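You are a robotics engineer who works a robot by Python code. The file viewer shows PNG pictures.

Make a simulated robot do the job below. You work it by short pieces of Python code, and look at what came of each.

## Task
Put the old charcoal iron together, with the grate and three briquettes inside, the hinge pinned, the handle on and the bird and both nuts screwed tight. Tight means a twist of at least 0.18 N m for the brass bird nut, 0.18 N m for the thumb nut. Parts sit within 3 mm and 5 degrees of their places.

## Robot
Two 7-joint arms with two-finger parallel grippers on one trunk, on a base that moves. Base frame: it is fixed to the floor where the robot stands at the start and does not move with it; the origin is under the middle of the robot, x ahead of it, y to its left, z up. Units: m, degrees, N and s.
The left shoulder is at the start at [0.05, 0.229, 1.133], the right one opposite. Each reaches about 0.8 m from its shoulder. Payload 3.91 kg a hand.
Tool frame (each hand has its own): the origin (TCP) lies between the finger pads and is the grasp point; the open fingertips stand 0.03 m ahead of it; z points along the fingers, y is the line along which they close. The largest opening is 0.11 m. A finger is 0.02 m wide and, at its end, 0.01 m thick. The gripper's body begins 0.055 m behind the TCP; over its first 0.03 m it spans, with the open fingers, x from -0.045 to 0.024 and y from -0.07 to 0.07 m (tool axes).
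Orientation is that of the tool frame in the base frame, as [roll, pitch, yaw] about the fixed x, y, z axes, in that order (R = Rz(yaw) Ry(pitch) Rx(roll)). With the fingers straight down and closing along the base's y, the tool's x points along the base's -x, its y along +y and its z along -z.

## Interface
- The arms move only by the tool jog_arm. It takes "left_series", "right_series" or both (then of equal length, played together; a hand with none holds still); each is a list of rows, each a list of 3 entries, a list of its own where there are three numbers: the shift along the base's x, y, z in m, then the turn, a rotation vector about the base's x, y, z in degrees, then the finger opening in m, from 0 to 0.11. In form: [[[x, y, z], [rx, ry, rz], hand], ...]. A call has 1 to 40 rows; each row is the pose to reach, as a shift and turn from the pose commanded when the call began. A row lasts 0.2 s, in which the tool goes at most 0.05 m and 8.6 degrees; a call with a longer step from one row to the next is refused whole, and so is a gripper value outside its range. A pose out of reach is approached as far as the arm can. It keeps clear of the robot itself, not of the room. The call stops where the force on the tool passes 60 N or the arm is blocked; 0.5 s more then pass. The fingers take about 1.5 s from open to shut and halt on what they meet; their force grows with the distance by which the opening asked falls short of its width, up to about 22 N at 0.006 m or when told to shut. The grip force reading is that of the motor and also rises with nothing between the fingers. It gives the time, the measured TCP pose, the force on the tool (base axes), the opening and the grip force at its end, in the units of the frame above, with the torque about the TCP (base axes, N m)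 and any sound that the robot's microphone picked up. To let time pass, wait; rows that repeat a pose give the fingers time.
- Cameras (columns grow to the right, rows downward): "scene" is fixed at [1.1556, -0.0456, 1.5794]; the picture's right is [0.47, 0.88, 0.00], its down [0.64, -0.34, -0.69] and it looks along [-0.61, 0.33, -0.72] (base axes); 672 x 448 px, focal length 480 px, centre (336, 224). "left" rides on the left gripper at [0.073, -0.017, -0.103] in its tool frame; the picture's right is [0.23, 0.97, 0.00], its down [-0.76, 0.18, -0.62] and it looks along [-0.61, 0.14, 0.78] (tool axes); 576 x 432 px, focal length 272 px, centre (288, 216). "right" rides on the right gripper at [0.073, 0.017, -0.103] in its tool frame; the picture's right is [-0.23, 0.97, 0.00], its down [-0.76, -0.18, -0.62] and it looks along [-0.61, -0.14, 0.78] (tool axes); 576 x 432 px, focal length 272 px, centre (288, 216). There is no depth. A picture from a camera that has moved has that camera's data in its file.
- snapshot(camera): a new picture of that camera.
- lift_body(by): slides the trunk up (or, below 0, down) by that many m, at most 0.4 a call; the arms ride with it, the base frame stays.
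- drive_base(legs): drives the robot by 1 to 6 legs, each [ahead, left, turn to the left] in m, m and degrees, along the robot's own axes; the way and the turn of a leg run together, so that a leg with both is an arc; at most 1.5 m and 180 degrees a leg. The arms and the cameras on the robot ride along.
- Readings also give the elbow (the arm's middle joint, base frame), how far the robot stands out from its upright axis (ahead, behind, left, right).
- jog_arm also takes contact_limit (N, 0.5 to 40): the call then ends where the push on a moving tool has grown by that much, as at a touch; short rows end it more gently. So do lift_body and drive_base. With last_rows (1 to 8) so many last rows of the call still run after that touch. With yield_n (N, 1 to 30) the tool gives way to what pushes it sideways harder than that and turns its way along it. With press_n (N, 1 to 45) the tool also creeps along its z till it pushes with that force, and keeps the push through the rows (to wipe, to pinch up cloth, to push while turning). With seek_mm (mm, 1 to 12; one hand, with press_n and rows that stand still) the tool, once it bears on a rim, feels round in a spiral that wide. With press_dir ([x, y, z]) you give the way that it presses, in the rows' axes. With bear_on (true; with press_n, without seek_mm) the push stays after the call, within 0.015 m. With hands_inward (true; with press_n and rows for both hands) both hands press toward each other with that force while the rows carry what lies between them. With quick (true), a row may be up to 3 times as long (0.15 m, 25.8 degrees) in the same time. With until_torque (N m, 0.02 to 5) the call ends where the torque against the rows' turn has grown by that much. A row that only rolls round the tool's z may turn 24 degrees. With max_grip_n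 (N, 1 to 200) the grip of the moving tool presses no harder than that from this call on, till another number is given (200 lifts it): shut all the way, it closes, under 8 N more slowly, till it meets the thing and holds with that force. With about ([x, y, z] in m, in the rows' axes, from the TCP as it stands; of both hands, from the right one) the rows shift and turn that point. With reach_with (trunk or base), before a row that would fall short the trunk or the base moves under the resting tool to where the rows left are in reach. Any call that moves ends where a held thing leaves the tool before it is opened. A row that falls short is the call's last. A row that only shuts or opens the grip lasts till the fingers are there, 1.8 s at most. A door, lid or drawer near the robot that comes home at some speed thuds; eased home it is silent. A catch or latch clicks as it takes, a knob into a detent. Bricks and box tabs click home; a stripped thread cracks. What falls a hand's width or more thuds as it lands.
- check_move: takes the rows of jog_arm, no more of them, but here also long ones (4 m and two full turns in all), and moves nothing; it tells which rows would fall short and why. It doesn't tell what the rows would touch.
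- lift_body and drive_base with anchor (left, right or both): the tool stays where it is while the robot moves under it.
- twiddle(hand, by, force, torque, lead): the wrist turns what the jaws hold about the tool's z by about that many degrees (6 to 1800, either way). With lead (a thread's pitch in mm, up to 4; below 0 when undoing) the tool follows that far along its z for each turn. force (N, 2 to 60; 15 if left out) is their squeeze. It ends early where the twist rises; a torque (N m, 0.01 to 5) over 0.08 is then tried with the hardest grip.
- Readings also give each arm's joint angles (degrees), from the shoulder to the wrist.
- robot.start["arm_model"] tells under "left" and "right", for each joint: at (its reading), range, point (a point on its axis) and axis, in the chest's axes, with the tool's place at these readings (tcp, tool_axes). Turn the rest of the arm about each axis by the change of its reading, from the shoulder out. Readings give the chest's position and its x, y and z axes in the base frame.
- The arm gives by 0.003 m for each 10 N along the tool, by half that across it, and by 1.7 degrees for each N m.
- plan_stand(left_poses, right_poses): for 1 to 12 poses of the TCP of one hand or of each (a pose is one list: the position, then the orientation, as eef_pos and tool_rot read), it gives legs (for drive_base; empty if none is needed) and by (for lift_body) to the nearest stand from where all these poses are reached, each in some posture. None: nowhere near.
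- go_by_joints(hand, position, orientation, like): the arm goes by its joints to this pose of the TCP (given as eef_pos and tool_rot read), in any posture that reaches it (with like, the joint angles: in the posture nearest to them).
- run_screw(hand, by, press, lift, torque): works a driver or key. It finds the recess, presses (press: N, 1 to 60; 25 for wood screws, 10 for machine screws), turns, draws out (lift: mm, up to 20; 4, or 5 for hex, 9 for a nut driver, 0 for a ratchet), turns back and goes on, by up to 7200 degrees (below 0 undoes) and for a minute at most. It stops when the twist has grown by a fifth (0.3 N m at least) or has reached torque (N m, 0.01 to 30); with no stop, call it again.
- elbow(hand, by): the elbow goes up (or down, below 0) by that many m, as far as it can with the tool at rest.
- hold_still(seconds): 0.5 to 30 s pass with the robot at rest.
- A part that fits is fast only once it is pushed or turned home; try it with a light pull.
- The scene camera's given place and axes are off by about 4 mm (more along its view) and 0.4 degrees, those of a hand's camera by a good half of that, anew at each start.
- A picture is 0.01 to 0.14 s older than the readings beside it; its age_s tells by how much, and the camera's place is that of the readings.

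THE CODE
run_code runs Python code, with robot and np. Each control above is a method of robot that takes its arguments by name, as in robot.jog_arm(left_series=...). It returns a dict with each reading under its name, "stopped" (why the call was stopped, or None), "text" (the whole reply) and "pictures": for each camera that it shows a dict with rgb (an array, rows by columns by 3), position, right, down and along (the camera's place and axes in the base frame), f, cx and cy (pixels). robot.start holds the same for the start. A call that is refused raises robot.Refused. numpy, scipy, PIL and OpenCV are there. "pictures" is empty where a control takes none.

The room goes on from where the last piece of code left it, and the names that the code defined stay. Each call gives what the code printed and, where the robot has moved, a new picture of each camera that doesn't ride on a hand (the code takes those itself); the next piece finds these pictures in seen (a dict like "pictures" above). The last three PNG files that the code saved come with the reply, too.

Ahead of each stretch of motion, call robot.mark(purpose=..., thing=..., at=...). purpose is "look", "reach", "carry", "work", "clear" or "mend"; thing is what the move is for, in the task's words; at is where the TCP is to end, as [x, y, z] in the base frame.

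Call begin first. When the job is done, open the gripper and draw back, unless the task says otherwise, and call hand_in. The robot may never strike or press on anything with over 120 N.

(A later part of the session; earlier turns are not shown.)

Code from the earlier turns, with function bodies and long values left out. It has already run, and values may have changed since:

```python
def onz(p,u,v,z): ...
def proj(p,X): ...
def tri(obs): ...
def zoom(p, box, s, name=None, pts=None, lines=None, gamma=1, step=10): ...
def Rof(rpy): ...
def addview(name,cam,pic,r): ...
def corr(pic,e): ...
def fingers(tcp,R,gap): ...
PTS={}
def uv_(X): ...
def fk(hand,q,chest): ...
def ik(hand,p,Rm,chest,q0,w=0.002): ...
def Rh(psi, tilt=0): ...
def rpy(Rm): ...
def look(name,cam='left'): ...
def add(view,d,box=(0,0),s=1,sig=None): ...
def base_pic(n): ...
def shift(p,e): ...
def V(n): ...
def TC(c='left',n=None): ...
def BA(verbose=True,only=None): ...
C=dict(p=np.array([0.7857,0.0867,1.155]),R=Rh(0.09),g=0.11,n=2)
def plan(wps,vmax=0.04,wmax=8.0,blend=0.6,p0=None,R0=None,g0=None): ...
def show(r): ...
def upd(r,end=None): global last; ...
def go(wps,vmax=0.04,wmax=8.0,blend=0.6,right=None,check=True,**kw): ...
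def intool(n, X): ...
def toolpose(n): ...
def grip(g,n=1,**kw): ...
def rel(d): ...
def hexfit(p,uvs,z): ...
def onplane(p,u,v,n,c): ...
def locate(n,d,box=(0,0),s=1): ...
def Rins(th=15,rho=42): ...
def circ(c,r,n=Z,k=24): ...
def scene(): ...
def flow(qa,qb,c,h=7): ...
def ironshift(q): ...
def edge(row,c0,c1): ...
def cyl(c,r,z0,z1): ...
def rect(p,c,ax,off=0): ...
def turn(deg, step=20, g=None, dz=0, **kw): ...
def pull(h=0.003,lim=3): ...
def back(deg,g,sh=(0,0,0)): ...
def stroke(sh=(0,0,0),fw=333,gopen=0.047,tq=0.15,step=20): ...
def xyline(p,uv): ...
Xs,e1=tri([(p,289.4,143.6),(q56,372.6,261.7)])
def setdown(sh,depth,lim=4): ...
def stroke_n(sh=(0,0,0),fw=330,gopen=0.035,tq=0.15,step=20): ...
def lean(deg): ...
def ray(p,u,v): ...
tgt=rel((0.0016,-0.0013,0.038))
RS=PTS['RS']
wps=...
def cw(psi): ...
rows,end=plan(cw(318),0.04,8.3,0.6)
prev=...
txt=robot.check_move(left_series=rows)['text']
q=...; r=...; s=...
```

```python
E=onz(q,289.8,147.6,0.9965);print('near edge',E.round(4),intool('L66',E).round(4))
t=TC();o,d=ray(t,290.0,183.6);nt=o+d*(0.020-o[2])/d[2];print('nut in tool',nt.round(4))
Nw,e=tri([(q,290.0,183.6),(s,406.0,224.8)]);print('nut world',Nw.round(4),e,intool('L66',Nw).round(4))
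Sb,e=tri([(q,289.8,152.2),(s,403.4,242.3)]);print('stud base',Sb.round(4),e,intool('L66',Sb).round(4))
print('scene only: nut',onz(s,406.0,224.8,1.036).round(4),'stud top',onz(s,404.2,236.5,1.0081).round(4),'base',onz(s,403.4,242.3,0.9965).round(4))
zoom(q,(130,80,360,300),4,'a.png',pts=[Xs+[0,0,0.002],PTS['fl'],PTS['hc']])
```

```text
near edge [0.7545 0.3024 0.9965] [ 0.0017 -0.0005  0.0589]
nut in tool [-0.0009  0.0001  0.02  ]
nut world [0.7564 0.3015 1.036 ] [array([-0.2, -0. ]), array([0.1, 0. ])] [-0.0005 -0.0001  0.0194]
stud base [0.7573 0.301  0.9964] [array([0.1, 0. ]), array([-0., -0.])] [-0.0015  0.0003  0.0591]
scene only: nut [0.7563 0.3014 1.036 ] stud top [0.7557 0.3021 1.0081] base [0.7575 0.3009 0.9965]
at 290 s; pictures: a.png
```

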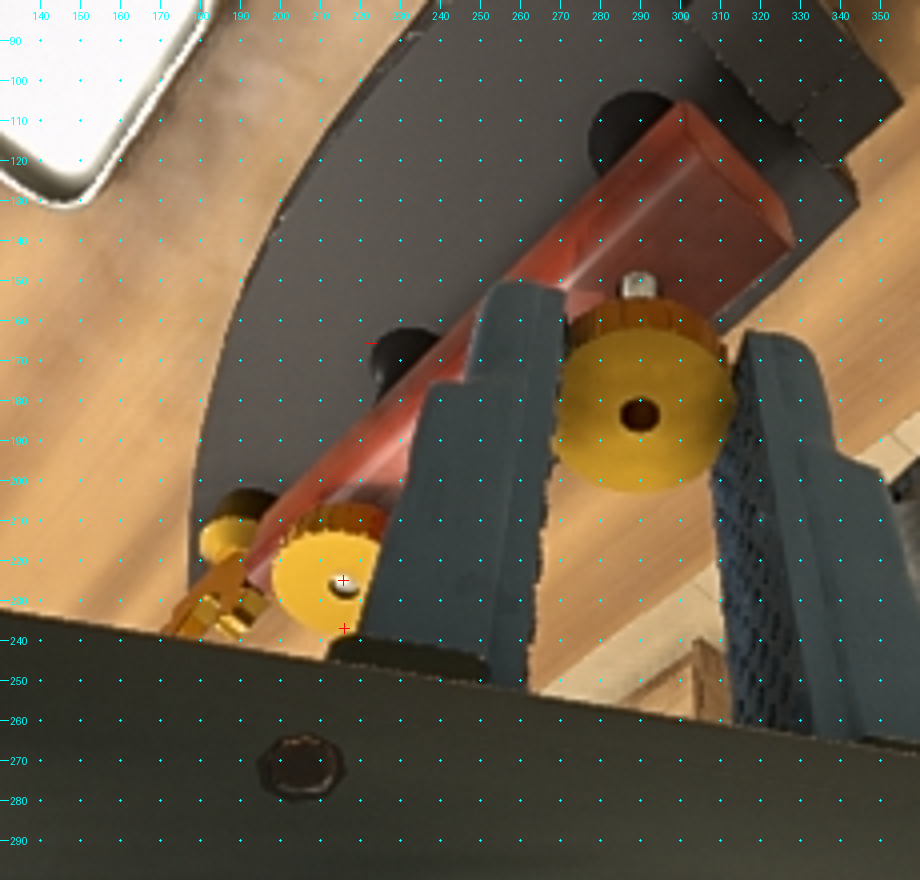

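```python
PTS['RS']=np.array([0.7568,0.3013,1.0081])
PTS['hk']=onz(q,329.0,141.3,0.9955);PTS['fl2']=onz(q,290.0,102.6,0.9288);PTS['FN']=onz(q,215.8,226.2,1.0102)
robot.mark(purpose="carry",thing="second thumb nut",at=[0.7562,0.3014,1.034])
sh=np.array([0.0002,-0.0001,0])
rows=[[(sh+[0,0,-z]).tolist(),[0,0,0],0.0] for z in (0.002,0.006,0.010,0.012,0.014,0.016,0.018,0.020,0.022)]
r=upd(robot.jog_arm(left_series=rows,contact_limit=3),(C['p']+rows[-1][0],C['R'],0.0))
q=look('L67');s=scene()
zoom(q,(230,100,350,220),7,'a.png',pts=[PTS['hk'],PTS['fl2']])
zoom(s,(375,205,435,260),14,'b.png',pts=[PTS['RS']],step=5)
```

```text
t 292.2 stop: None | pos [0.7545, 0.3021, 1.0338] rot [-179.9, 0.1, 138.2] F [1.2, 0.5, 0.2] M [0.02, -0.02, -0.01] gap 0.0233 gf 21.6 
  q [86.0, 68.3, -67.6, 86.3, -92.7, 108.5, 155.5] elb [0.563 0.209 1.129] chest [0.2954, -0.1432, 1.1308] cmd [0.7549 0.3019 1.034 ]
   ["left joints allow a turn about the tool's z of: [320.0, -10.0]"]
L67 cam in tool [ 0.0737 -0.0166 -0.103 ] [-0.6055  0.1422  0.783 ]
at 292 s; pictures: scene, a.png, b.png
```

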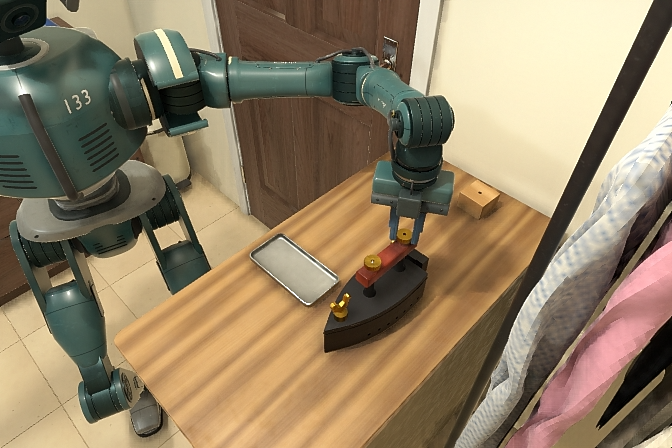

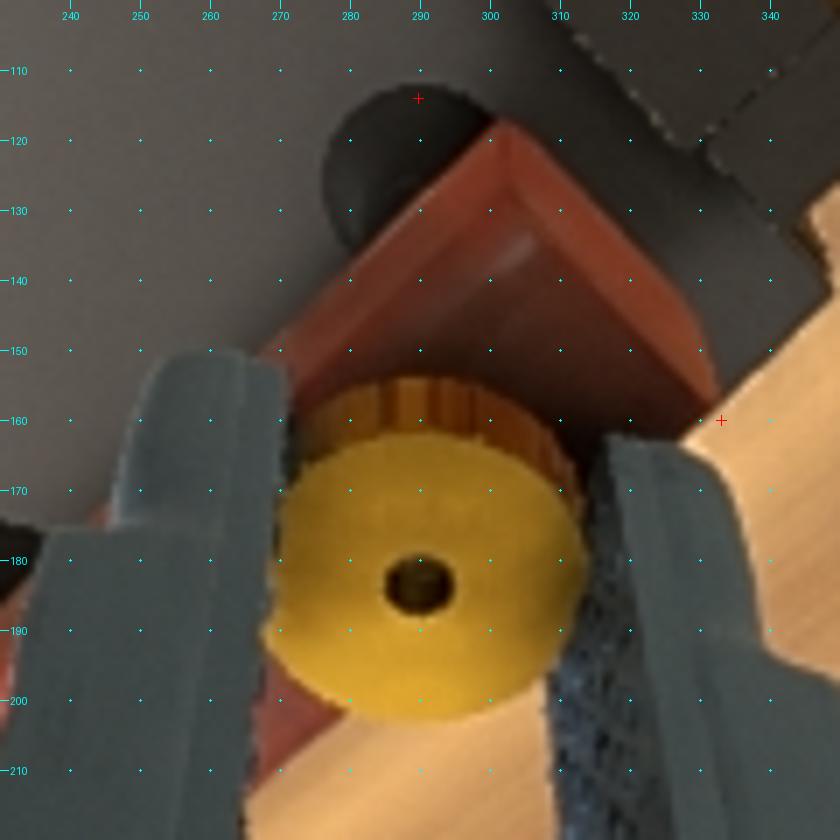

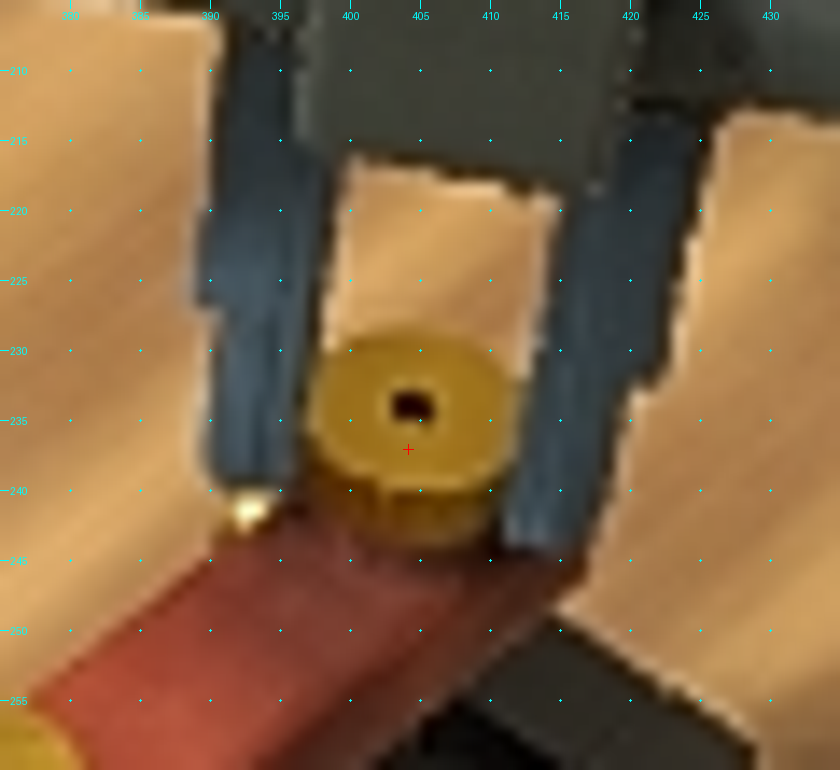

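```python
robot.mark(purpose="work",thing="second thumb nut",at=[0.7555,0.3018,1.03])
r=turn(318,20,press_n=3,until_torque=0.15)
def relieve(r):
    F=np.array(r['left_force'][:2]);return (F*0.00015 if np.linalg.norm(F)>2 else np.zeros(2))
if not r['stopped'] and np.linalg.norm(r['left_force'][:2])<6:
    d=relieve(r);r=stroke_n((d[0],d[1],0.001))
q=look('L68')
zoom(q,(230,120,350,230),6,'a.png')
```

```text
t 296.1 stop: None | pos [0.7557, 0.3023, 1.0336] rot [-179.8, 0.2, -179.6] F [-0.7, -0.5, 4.0] M [-0.02, 0.03, 0.02] gap 0.0229 gf 22.1 
  q [83.2, 67.9, -64.0, 86.4, -93.8, 109.2, -162.4] elb [0.563 0.209 1.124] chest [0.2949, -0.1434, 1.1308] cmd [0.7549 0.3019 1.034 ]
   ["left joints allow a turn about the tool's z of: [10.0, -330.0]"]
t 301.0 stop: None | pos [0.7559, 0.3028, 1.0336] rot [-179.8, -0.1, 149.1] F [0.1, 1.1, 1.7] M [0.03, -0.04, 0.05] gap 0.0243 gf 21.7 
  q [77.6, 66.6, -56.3, 86.2, -96.6, 111.9, 166.0] elb [0.568 0.205 1.116] chest [0.2959, -0.1428, 1.133] cmd [0.755  0.3021 1.0347]
   ["left joints allow a turn about the tool's z of: [330.0, 0.0]"]
t 305.1 stop: None | pos [0.7553, 0.3003, 1.0327] rot [179.9, 0.2, 178.5] F [3.6, -0.1, 4.1] M [0.05, 0.01, 0.04] gap 0.0229 gf 22.1 
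  q [79.2, 67.1, -58.9, 86.6, -95.8, 110.6, -164.4] elb [0.565 0.205 1.117] chest [0.296, -0.1431, 1.133] cmd [0.755  0.3021 1.0347]
   ["left joints allow a turn about the tool's z of: [0.0, -330.0]"]
L68 cam in tool [ 0.0734 -0.0159 -0.101 ] [-0.6066  0.14    0.7826]
at 305 s; pictures: scene, a.png
```

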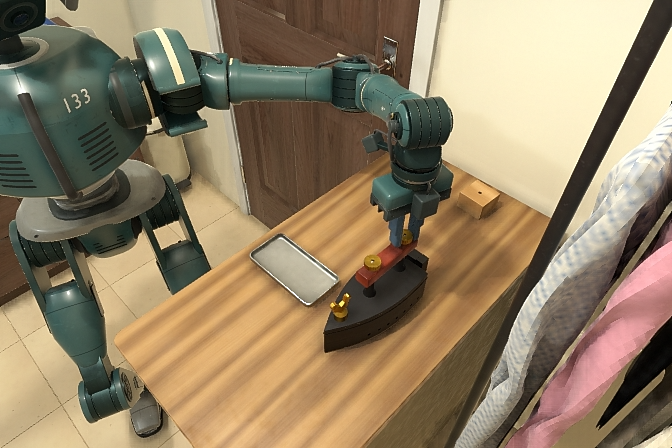

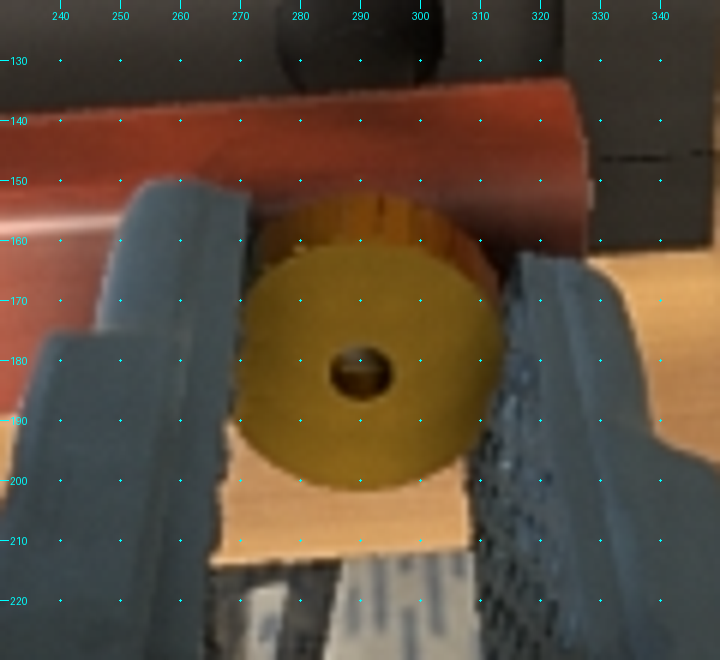

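```python
for i in range(3):
    d=relieve(r);r=stroke_n((d[0],d[1],0.001 if i<2 else 0.0018),step=20 if i<2 else 16)
    if r['stopped'] or np.linalg.norm(r['left_force'][:2])>6 or r['left_joint angles'][6]>0 or r['left_eef_pos'][2]<1.0285: break
q=look('L69')
zoom(q,(230,120,350,230),6,'a.png')
```

```text
t 310.1 stop: None | pos [0.755, 0.3003, 1.0326] rot [179.9, 0.0, 149.5] F [-0.3, 0.8, 0.3] M [-0.01, -0.03, 0.06] gap 0.0245 gf 22.2 
  q [77.3, 66.6, -56.1, 86.5, -96.9, 111.7, 166.5] elb [0.569 0.203 1.114] chest [0.2958, -0.1429, 1.1332] cmd [0.7555 0.3018 1.0352]
   ["left joints allow a turn about the tool's z of: [330.0, 0.0]"]
t 314.1 stop: None | pos [0.7545, 0.3013, 1.032] rot [179.9, 0.0, 179.3] F [1.1, 0.9, 3.0] M [-0.02, -0.03, -0.02] gap 0.0245 gf 21.7 
  q [79.1, 67.0, -58.9, 86.5, -95.9, 110.7, -163.6] elb [0.57  0.206 1.116] chest [0.2957, -0.143, 1.1332] cmd [0.7555 0.3018 1.0352]
   ["left joints allow a turn about the tool's z of: [0.0, -330.0]"]
t 318.6 stop: None | pos [0.7546, 0.3014, 1.0323] rot [-179.9, 0.1, 149.1] F [-0.4, -0.4, -0.2] M [-0.01, 0.03, 0.0] gap 0.0242 gf 21.3 
  q [77.1, 66.6, -55.9, 86.5, -96.9, 111.6, 166.1] elb [0.567 0.204 1.113] chest [0.2958, -0.1429, 1.1326] cmd [0.7553 0.3017 1.0356]
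   ["left joints allow a turn about the tool's z of: [330.0, 0.0]"]
t 322.6 stop: None | pos [0.7546, 0.3013, 1.0316] rot [180.0, 0.1, 178.9] F [0.5, 0.8, 2.6] M [-0.02, 0.01, 0.04] gap 0.0242 gf 21.4 
  q [79.0, 67.1, -58.8, 86.6, -95.9, 110.5, -164.0] elb [0.567 0.207 1.115] chest [0.2957, -0.143, 1.1326] cmd [0.7553 0.3017 1.0356]
   ["left joints allow a turn about the tool's z of: [0.0, -330.0]"]
!! off by [ 0.0004 -0.0004 -0.0058]
t 327.4 stop: None | pos [0.7557, 0.3013, 1.0316] rot [180.0, 0.1, 149.1] F [0.1, 0.3, 0.6] M [0.03, 0.0, 0.05] gap 0.0229 gf 21.8 
  q [77.7, 66.7, -56.6, 86.6, -96.7, 111.5, 166.2] elb [0.569 0.206 1.115] chest [0.2949, -0.1437, 1.1311] cmd [0.7553 0.3017 1.0374]
   ["left joints allow a turn about the tool's z of: [330.0, 0.0]"]
t 330.4 stop: stopped in row 12 (left hand): the torque grew by the amount asked; the commanded pose is now the measured one | pos [0.756, 0.3012, 1.0313] rot [-180.0, -0.1, -12.6] F [-0.9, 1.0, 1.3] M [0.02, 0.0, -0.17] gap 0.0229 gf 22.0 
  q [78.4, 66.7, -57.6, 86.3, -96.3, 111.3, 4.4] elb [0.569 0.206 1.115] chest [0.2948, -0.1437, 1.1311] cmd [0.756  0.3012 1.0313]
   ["left joints allow a turn about the tool's z of: [170.0, -160.0]", 'stopped in row 12 (left hand): the torque grew by the amount asked; the commanded pose is now the measured one']
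L69 cam in tool [ 0.0717 -0.0184 -0.1022] [-0.6093  0.1422  0.78  ]
at 330 s; pictures: scene, a.png
```

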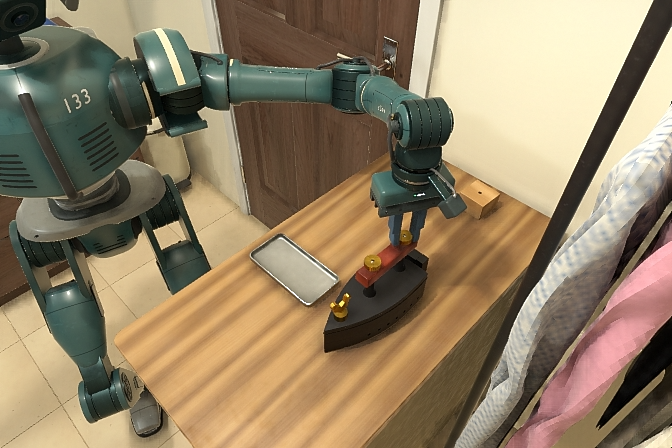

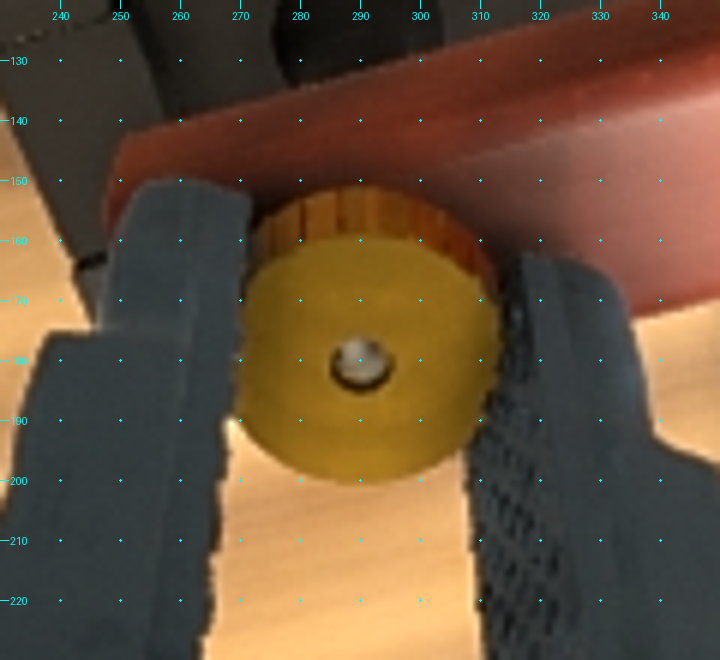

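```python
qa=q
r=turn(10,2.0,until_torque=0.6)
qb=look('L70')
zoom(qa,(250,140,330,215),8,'a.png',gamma=0.6,step=100)
zoom(qb,(250,140,330,215),8,'b.png',gamma=0.6,step=100)
```

```text
t 332.5 stop: None | pos [0.7561, 0.3012, 1.0312] rot [179.9, 0.0, -21.2] F [0.0, 0.4, -0.6] M [-0.01, 0.01, 0.34] gap 0.0229 gf 22.1 
  q [78.5, 66.7, -57.7, 86.3, -96.3, 111.3, -4.2] elb [0.569 0.206 1.115] chest [0.2949, -0.1437, 1.1311] cmd [0.756  0.3012 1.0312]
   ["left joints allow a turn about the tool's z of: [160.0, -170.0]"]
L70 cam in tool [ 0.0731 -0.0173 -0.1021] [-0.6076  0.1411  0.7815]
at 333 s; pictures: scene, a.png, b.png
```

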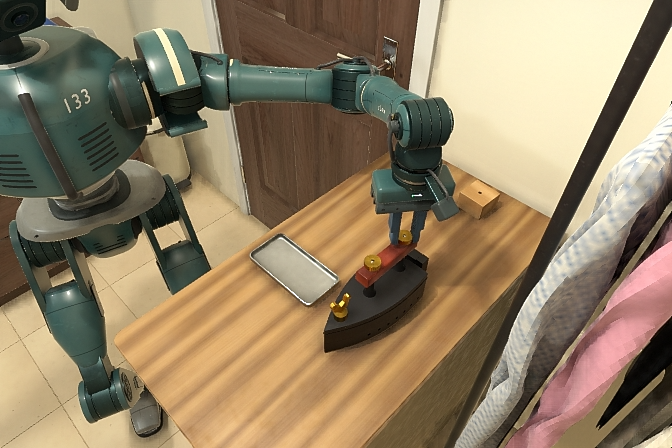

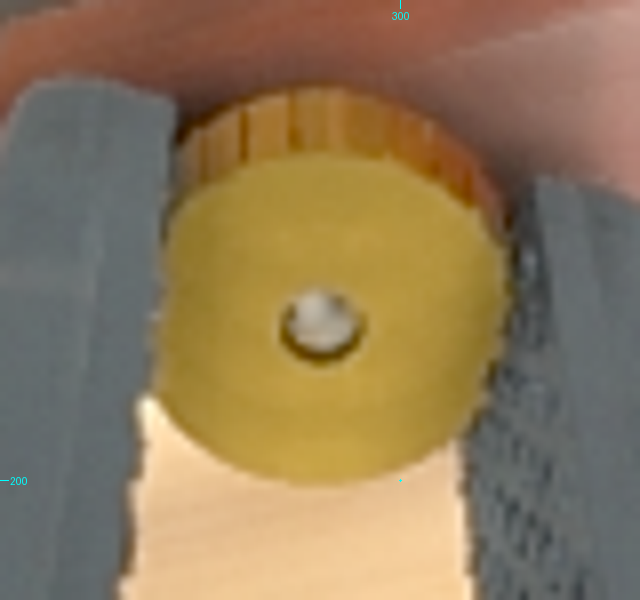

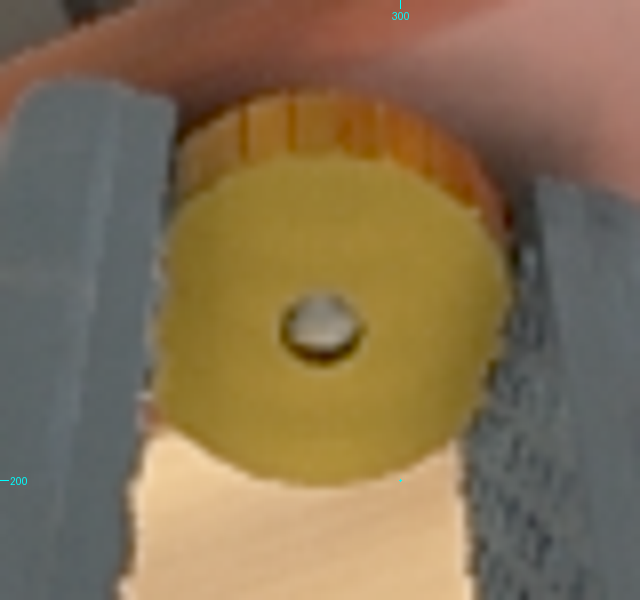

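```python
zoom(qb,(100,0,400,260),3.5,'c.png',gamma=0.6,step=1000)
ok=None
for P in [(0.62,0.22,1.11),(0.62,0.22,1.09),(0.62,0.24,1.075)]:
    wps=[(C['p']+[0,0,0.04],C['R'],0.05),(P,C['R'],0.08)]
    rows,end=plan(wps,0.035,8,0.6,g0=0.045)
    txt=robot.check_move(left_series=rows)['text'];print(P,txt)
    if 'every row' in txt: ok=P;break
if ok:
    robot.mark(purpose="clear",thing="second thumb nut",at=list(ok))
    grip(0.045)
    r=go(wps,vmax=0.035)
    s=scene()
    zoom(s,(305,215,450,365),6.5,'a.png',gamma=0.6,step=1000)
    print(ironshift(s))
```

```text
(0.62, 0.22, 1.11) every row is in reach
t 333.3 stop: None | pos [0.7562, 0.3011, 1.0313] rot [179.8, 0.0, -22.0] F [0.1, 0.7, 0.1] M [0.01, 0.0, 0.02] gap 0.0447 gf 0.1 
  q [78.5, 66.7, -57.7, 86.3, -96.2, 111.3, -5.0] elb [0.569 0.206 1.115] chest [0.2949, -0.1437, 1.1311] cmd [0.7561 0.3012 1.0313]
   ["left joints allow a turn about the tool's z of: [160.0, -170.0]", 'left_mean force: [-0.38, 0.03, 0.14]']
t 335.4 stop: None | pos [0.62, 0.2189, 1.1097] rot [-179.9, 0.2, -22.2] F [-0.8, 0.4, 0.1] M [0.04, 0.01, -0.01] gap 0.0801 gf 0.0 
  q [113.2, 79.8, -81.0, 118.1, -69.9, 115.7, 21.0] elb [0.507 0.25  1.166] chest [0.295, -0.1436, 1.1313] cmd [0.62   0.2197 1.1099]
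   ["left joints allow a turn about the tool's z of: [190.0, -150.0]"]
tipbot [ 0.99 -1.2  -0.7 ] [-2.3 -0.5  0. ]
lug2_b [0.877 0.9   1.5  ] [ 3.1 -1.6  0. ]
None
at 335 s; pictures: scene, c.png, a.png
```

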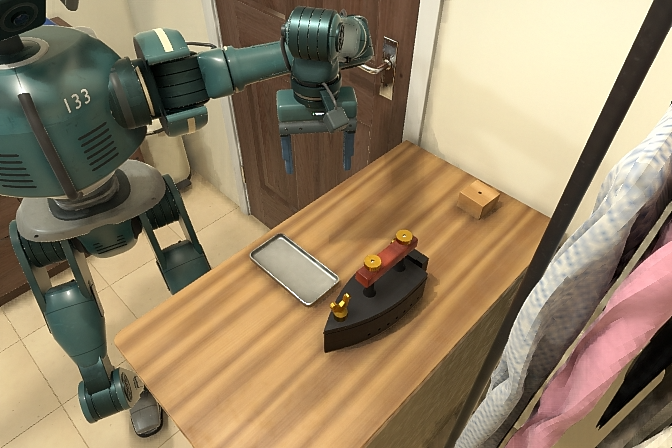

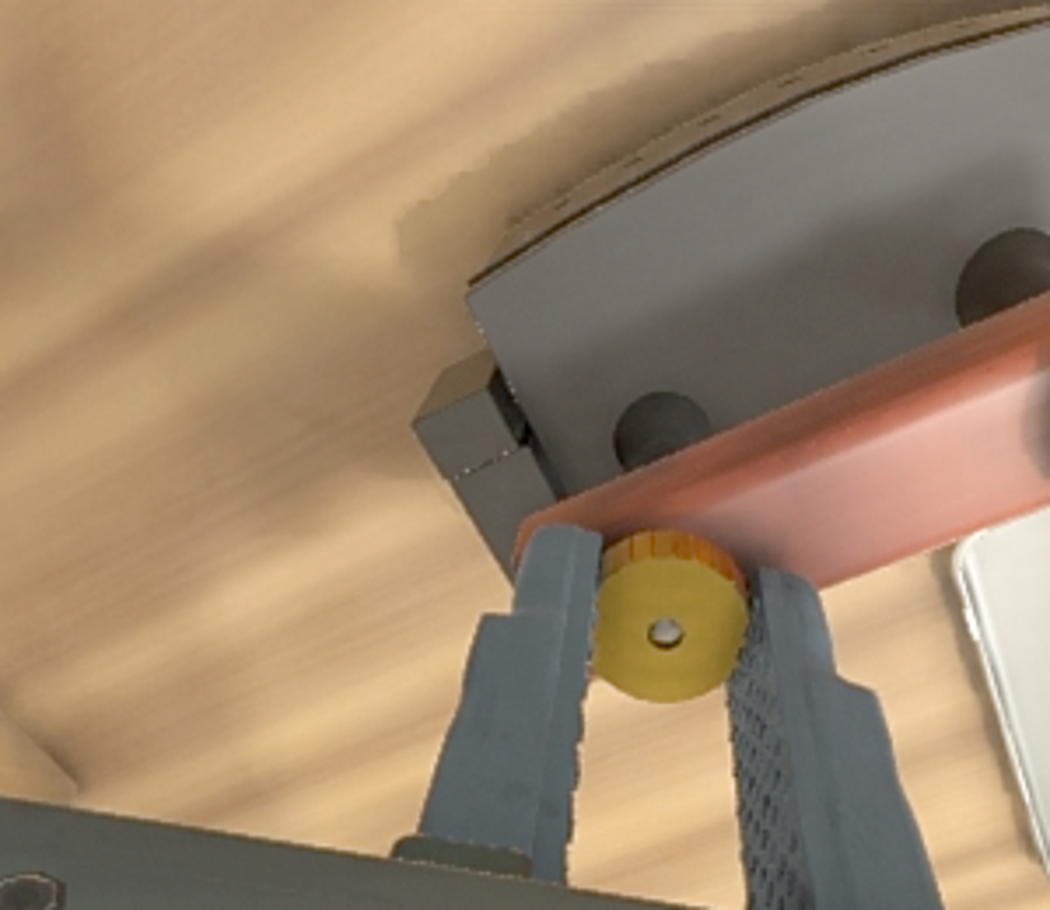

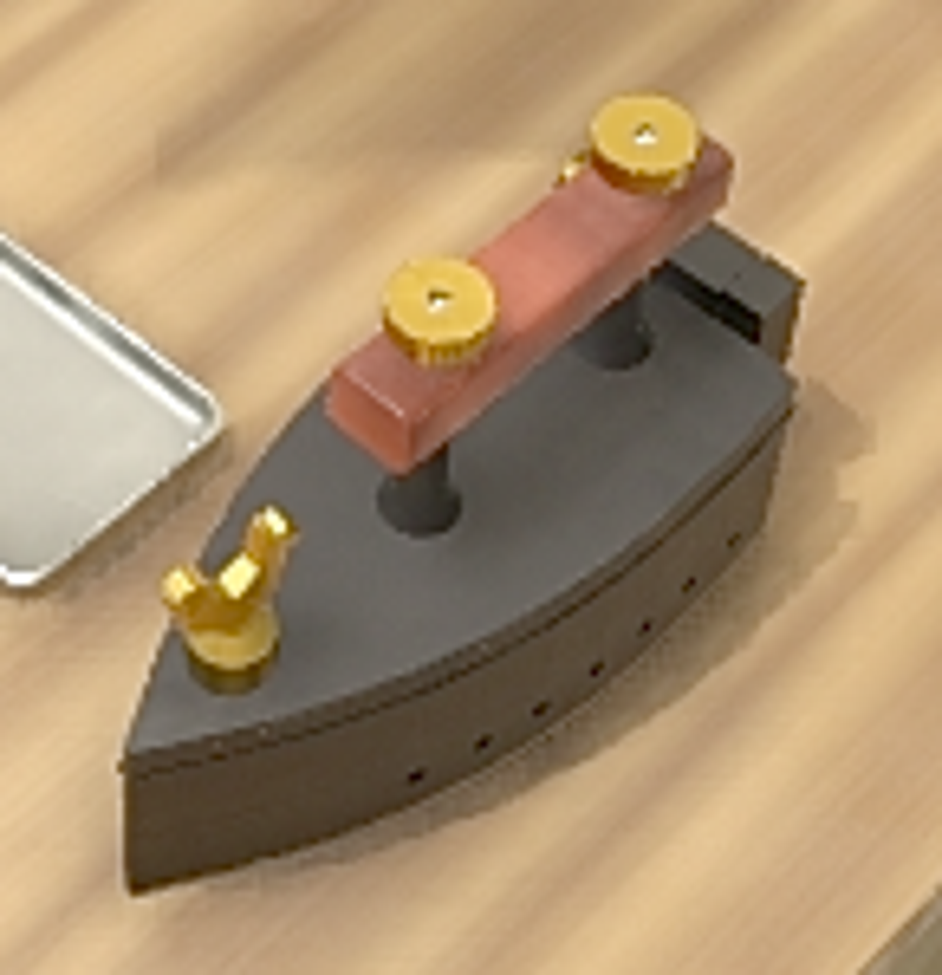

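```python
q=look('L71')
zoom(q,(0,0,288,160),4,'a.png',gamma=0.6,step=1000)
q67=V('L68');print(proj(q67,PTS['hole1']))
zoom(q67,(280,20,380,160),7,'b.png',gamma=0.6,step=1000)
print('front nut top',tri([(V('L66'),215.8,226.2),(s,305+439/6.5,215+298/6.5)]))
print('rear nut top',tri([(V('L70'),290.2,181.0),(V('L70'),290.2,181.0),(s,305+645/6.5,215+132/6.5)]), onz(s,305+645/6.5,215+132/6.5,1.0095))
s0=robot.start['pictures']['scene']
from PIL import Image
Image.fromarray(np.concatenate([s0['rgb'],s['rgb']],1)).save('c.png')
```

```text
L71 cam in tool [ 0.0718 -0.0171 -0.1031] [-0.6052  0.1432  0.7831]
[340.04881509  77.78968367]
front nut top (array([0.77654663, 0.23006857, 1.01070181]), [array([-0.1, -0. ]), array([0., 0.])])
rear nut top (array([0.75717637, 0.3011394 , 1.01198477]), [array([0.2, 0.6]), array([0.2, 0.6]), array([0.2, 0.3])]) [0.75461749 0.30274996 1.0095    ]
at 335 s; pictures: a.png, b.png, c.png
```

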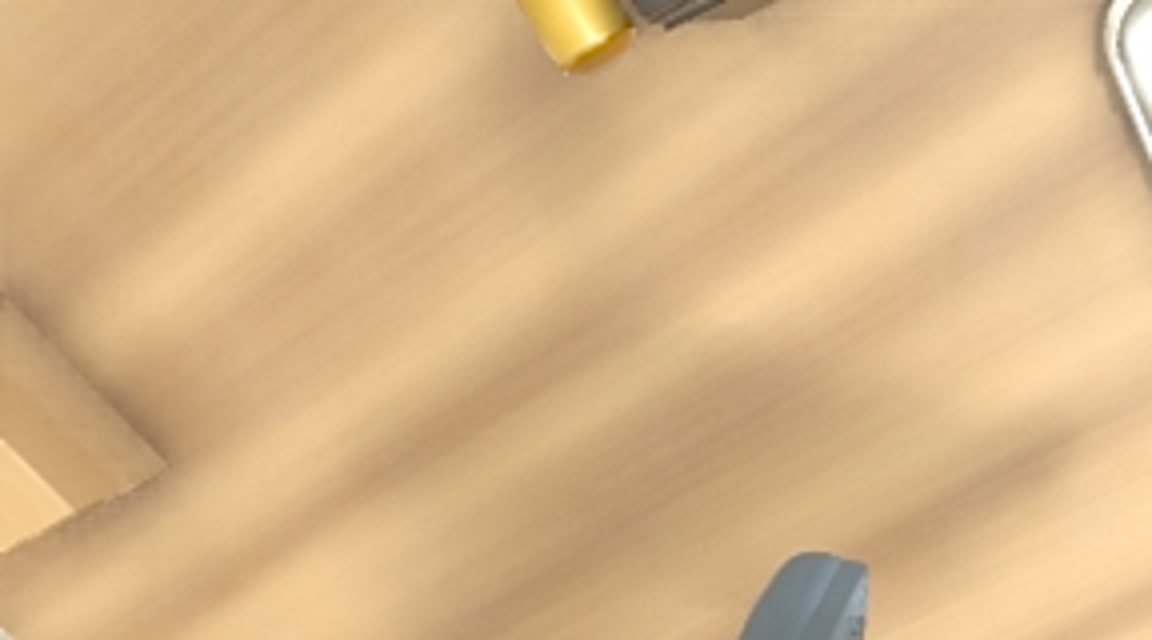

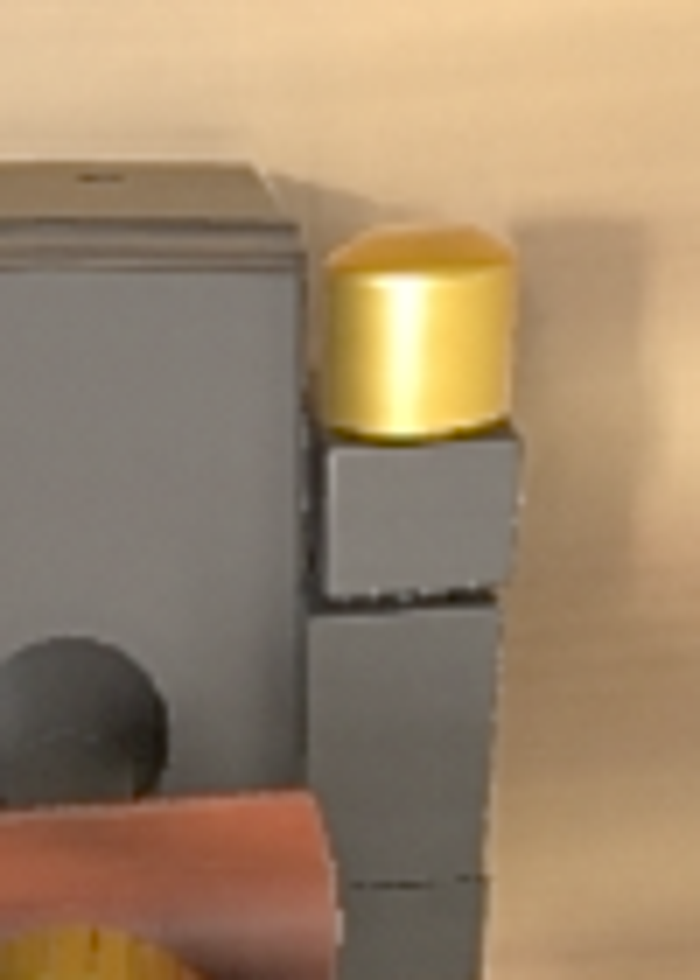

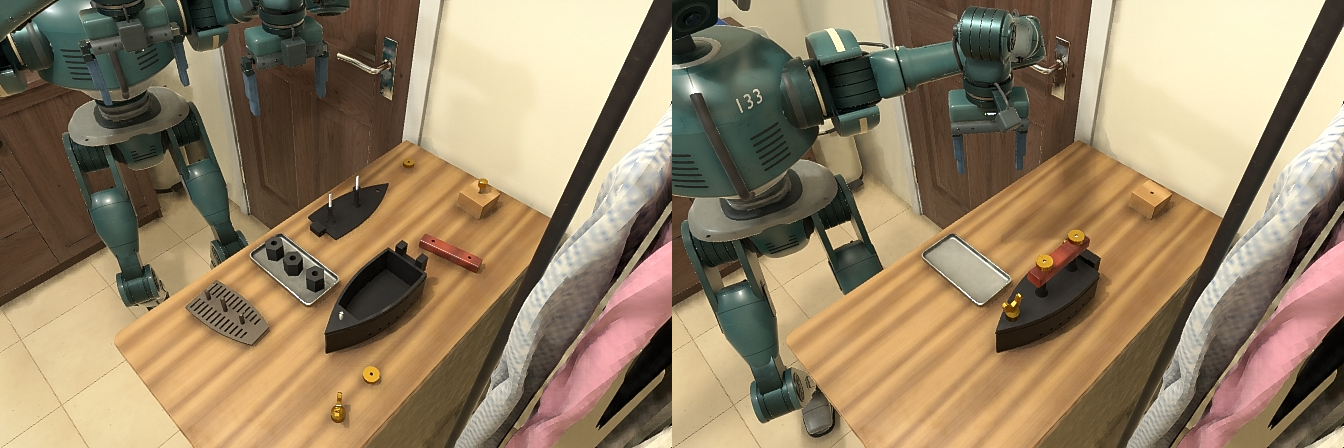

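Request:
hand_in()

```text
Handed in.
```

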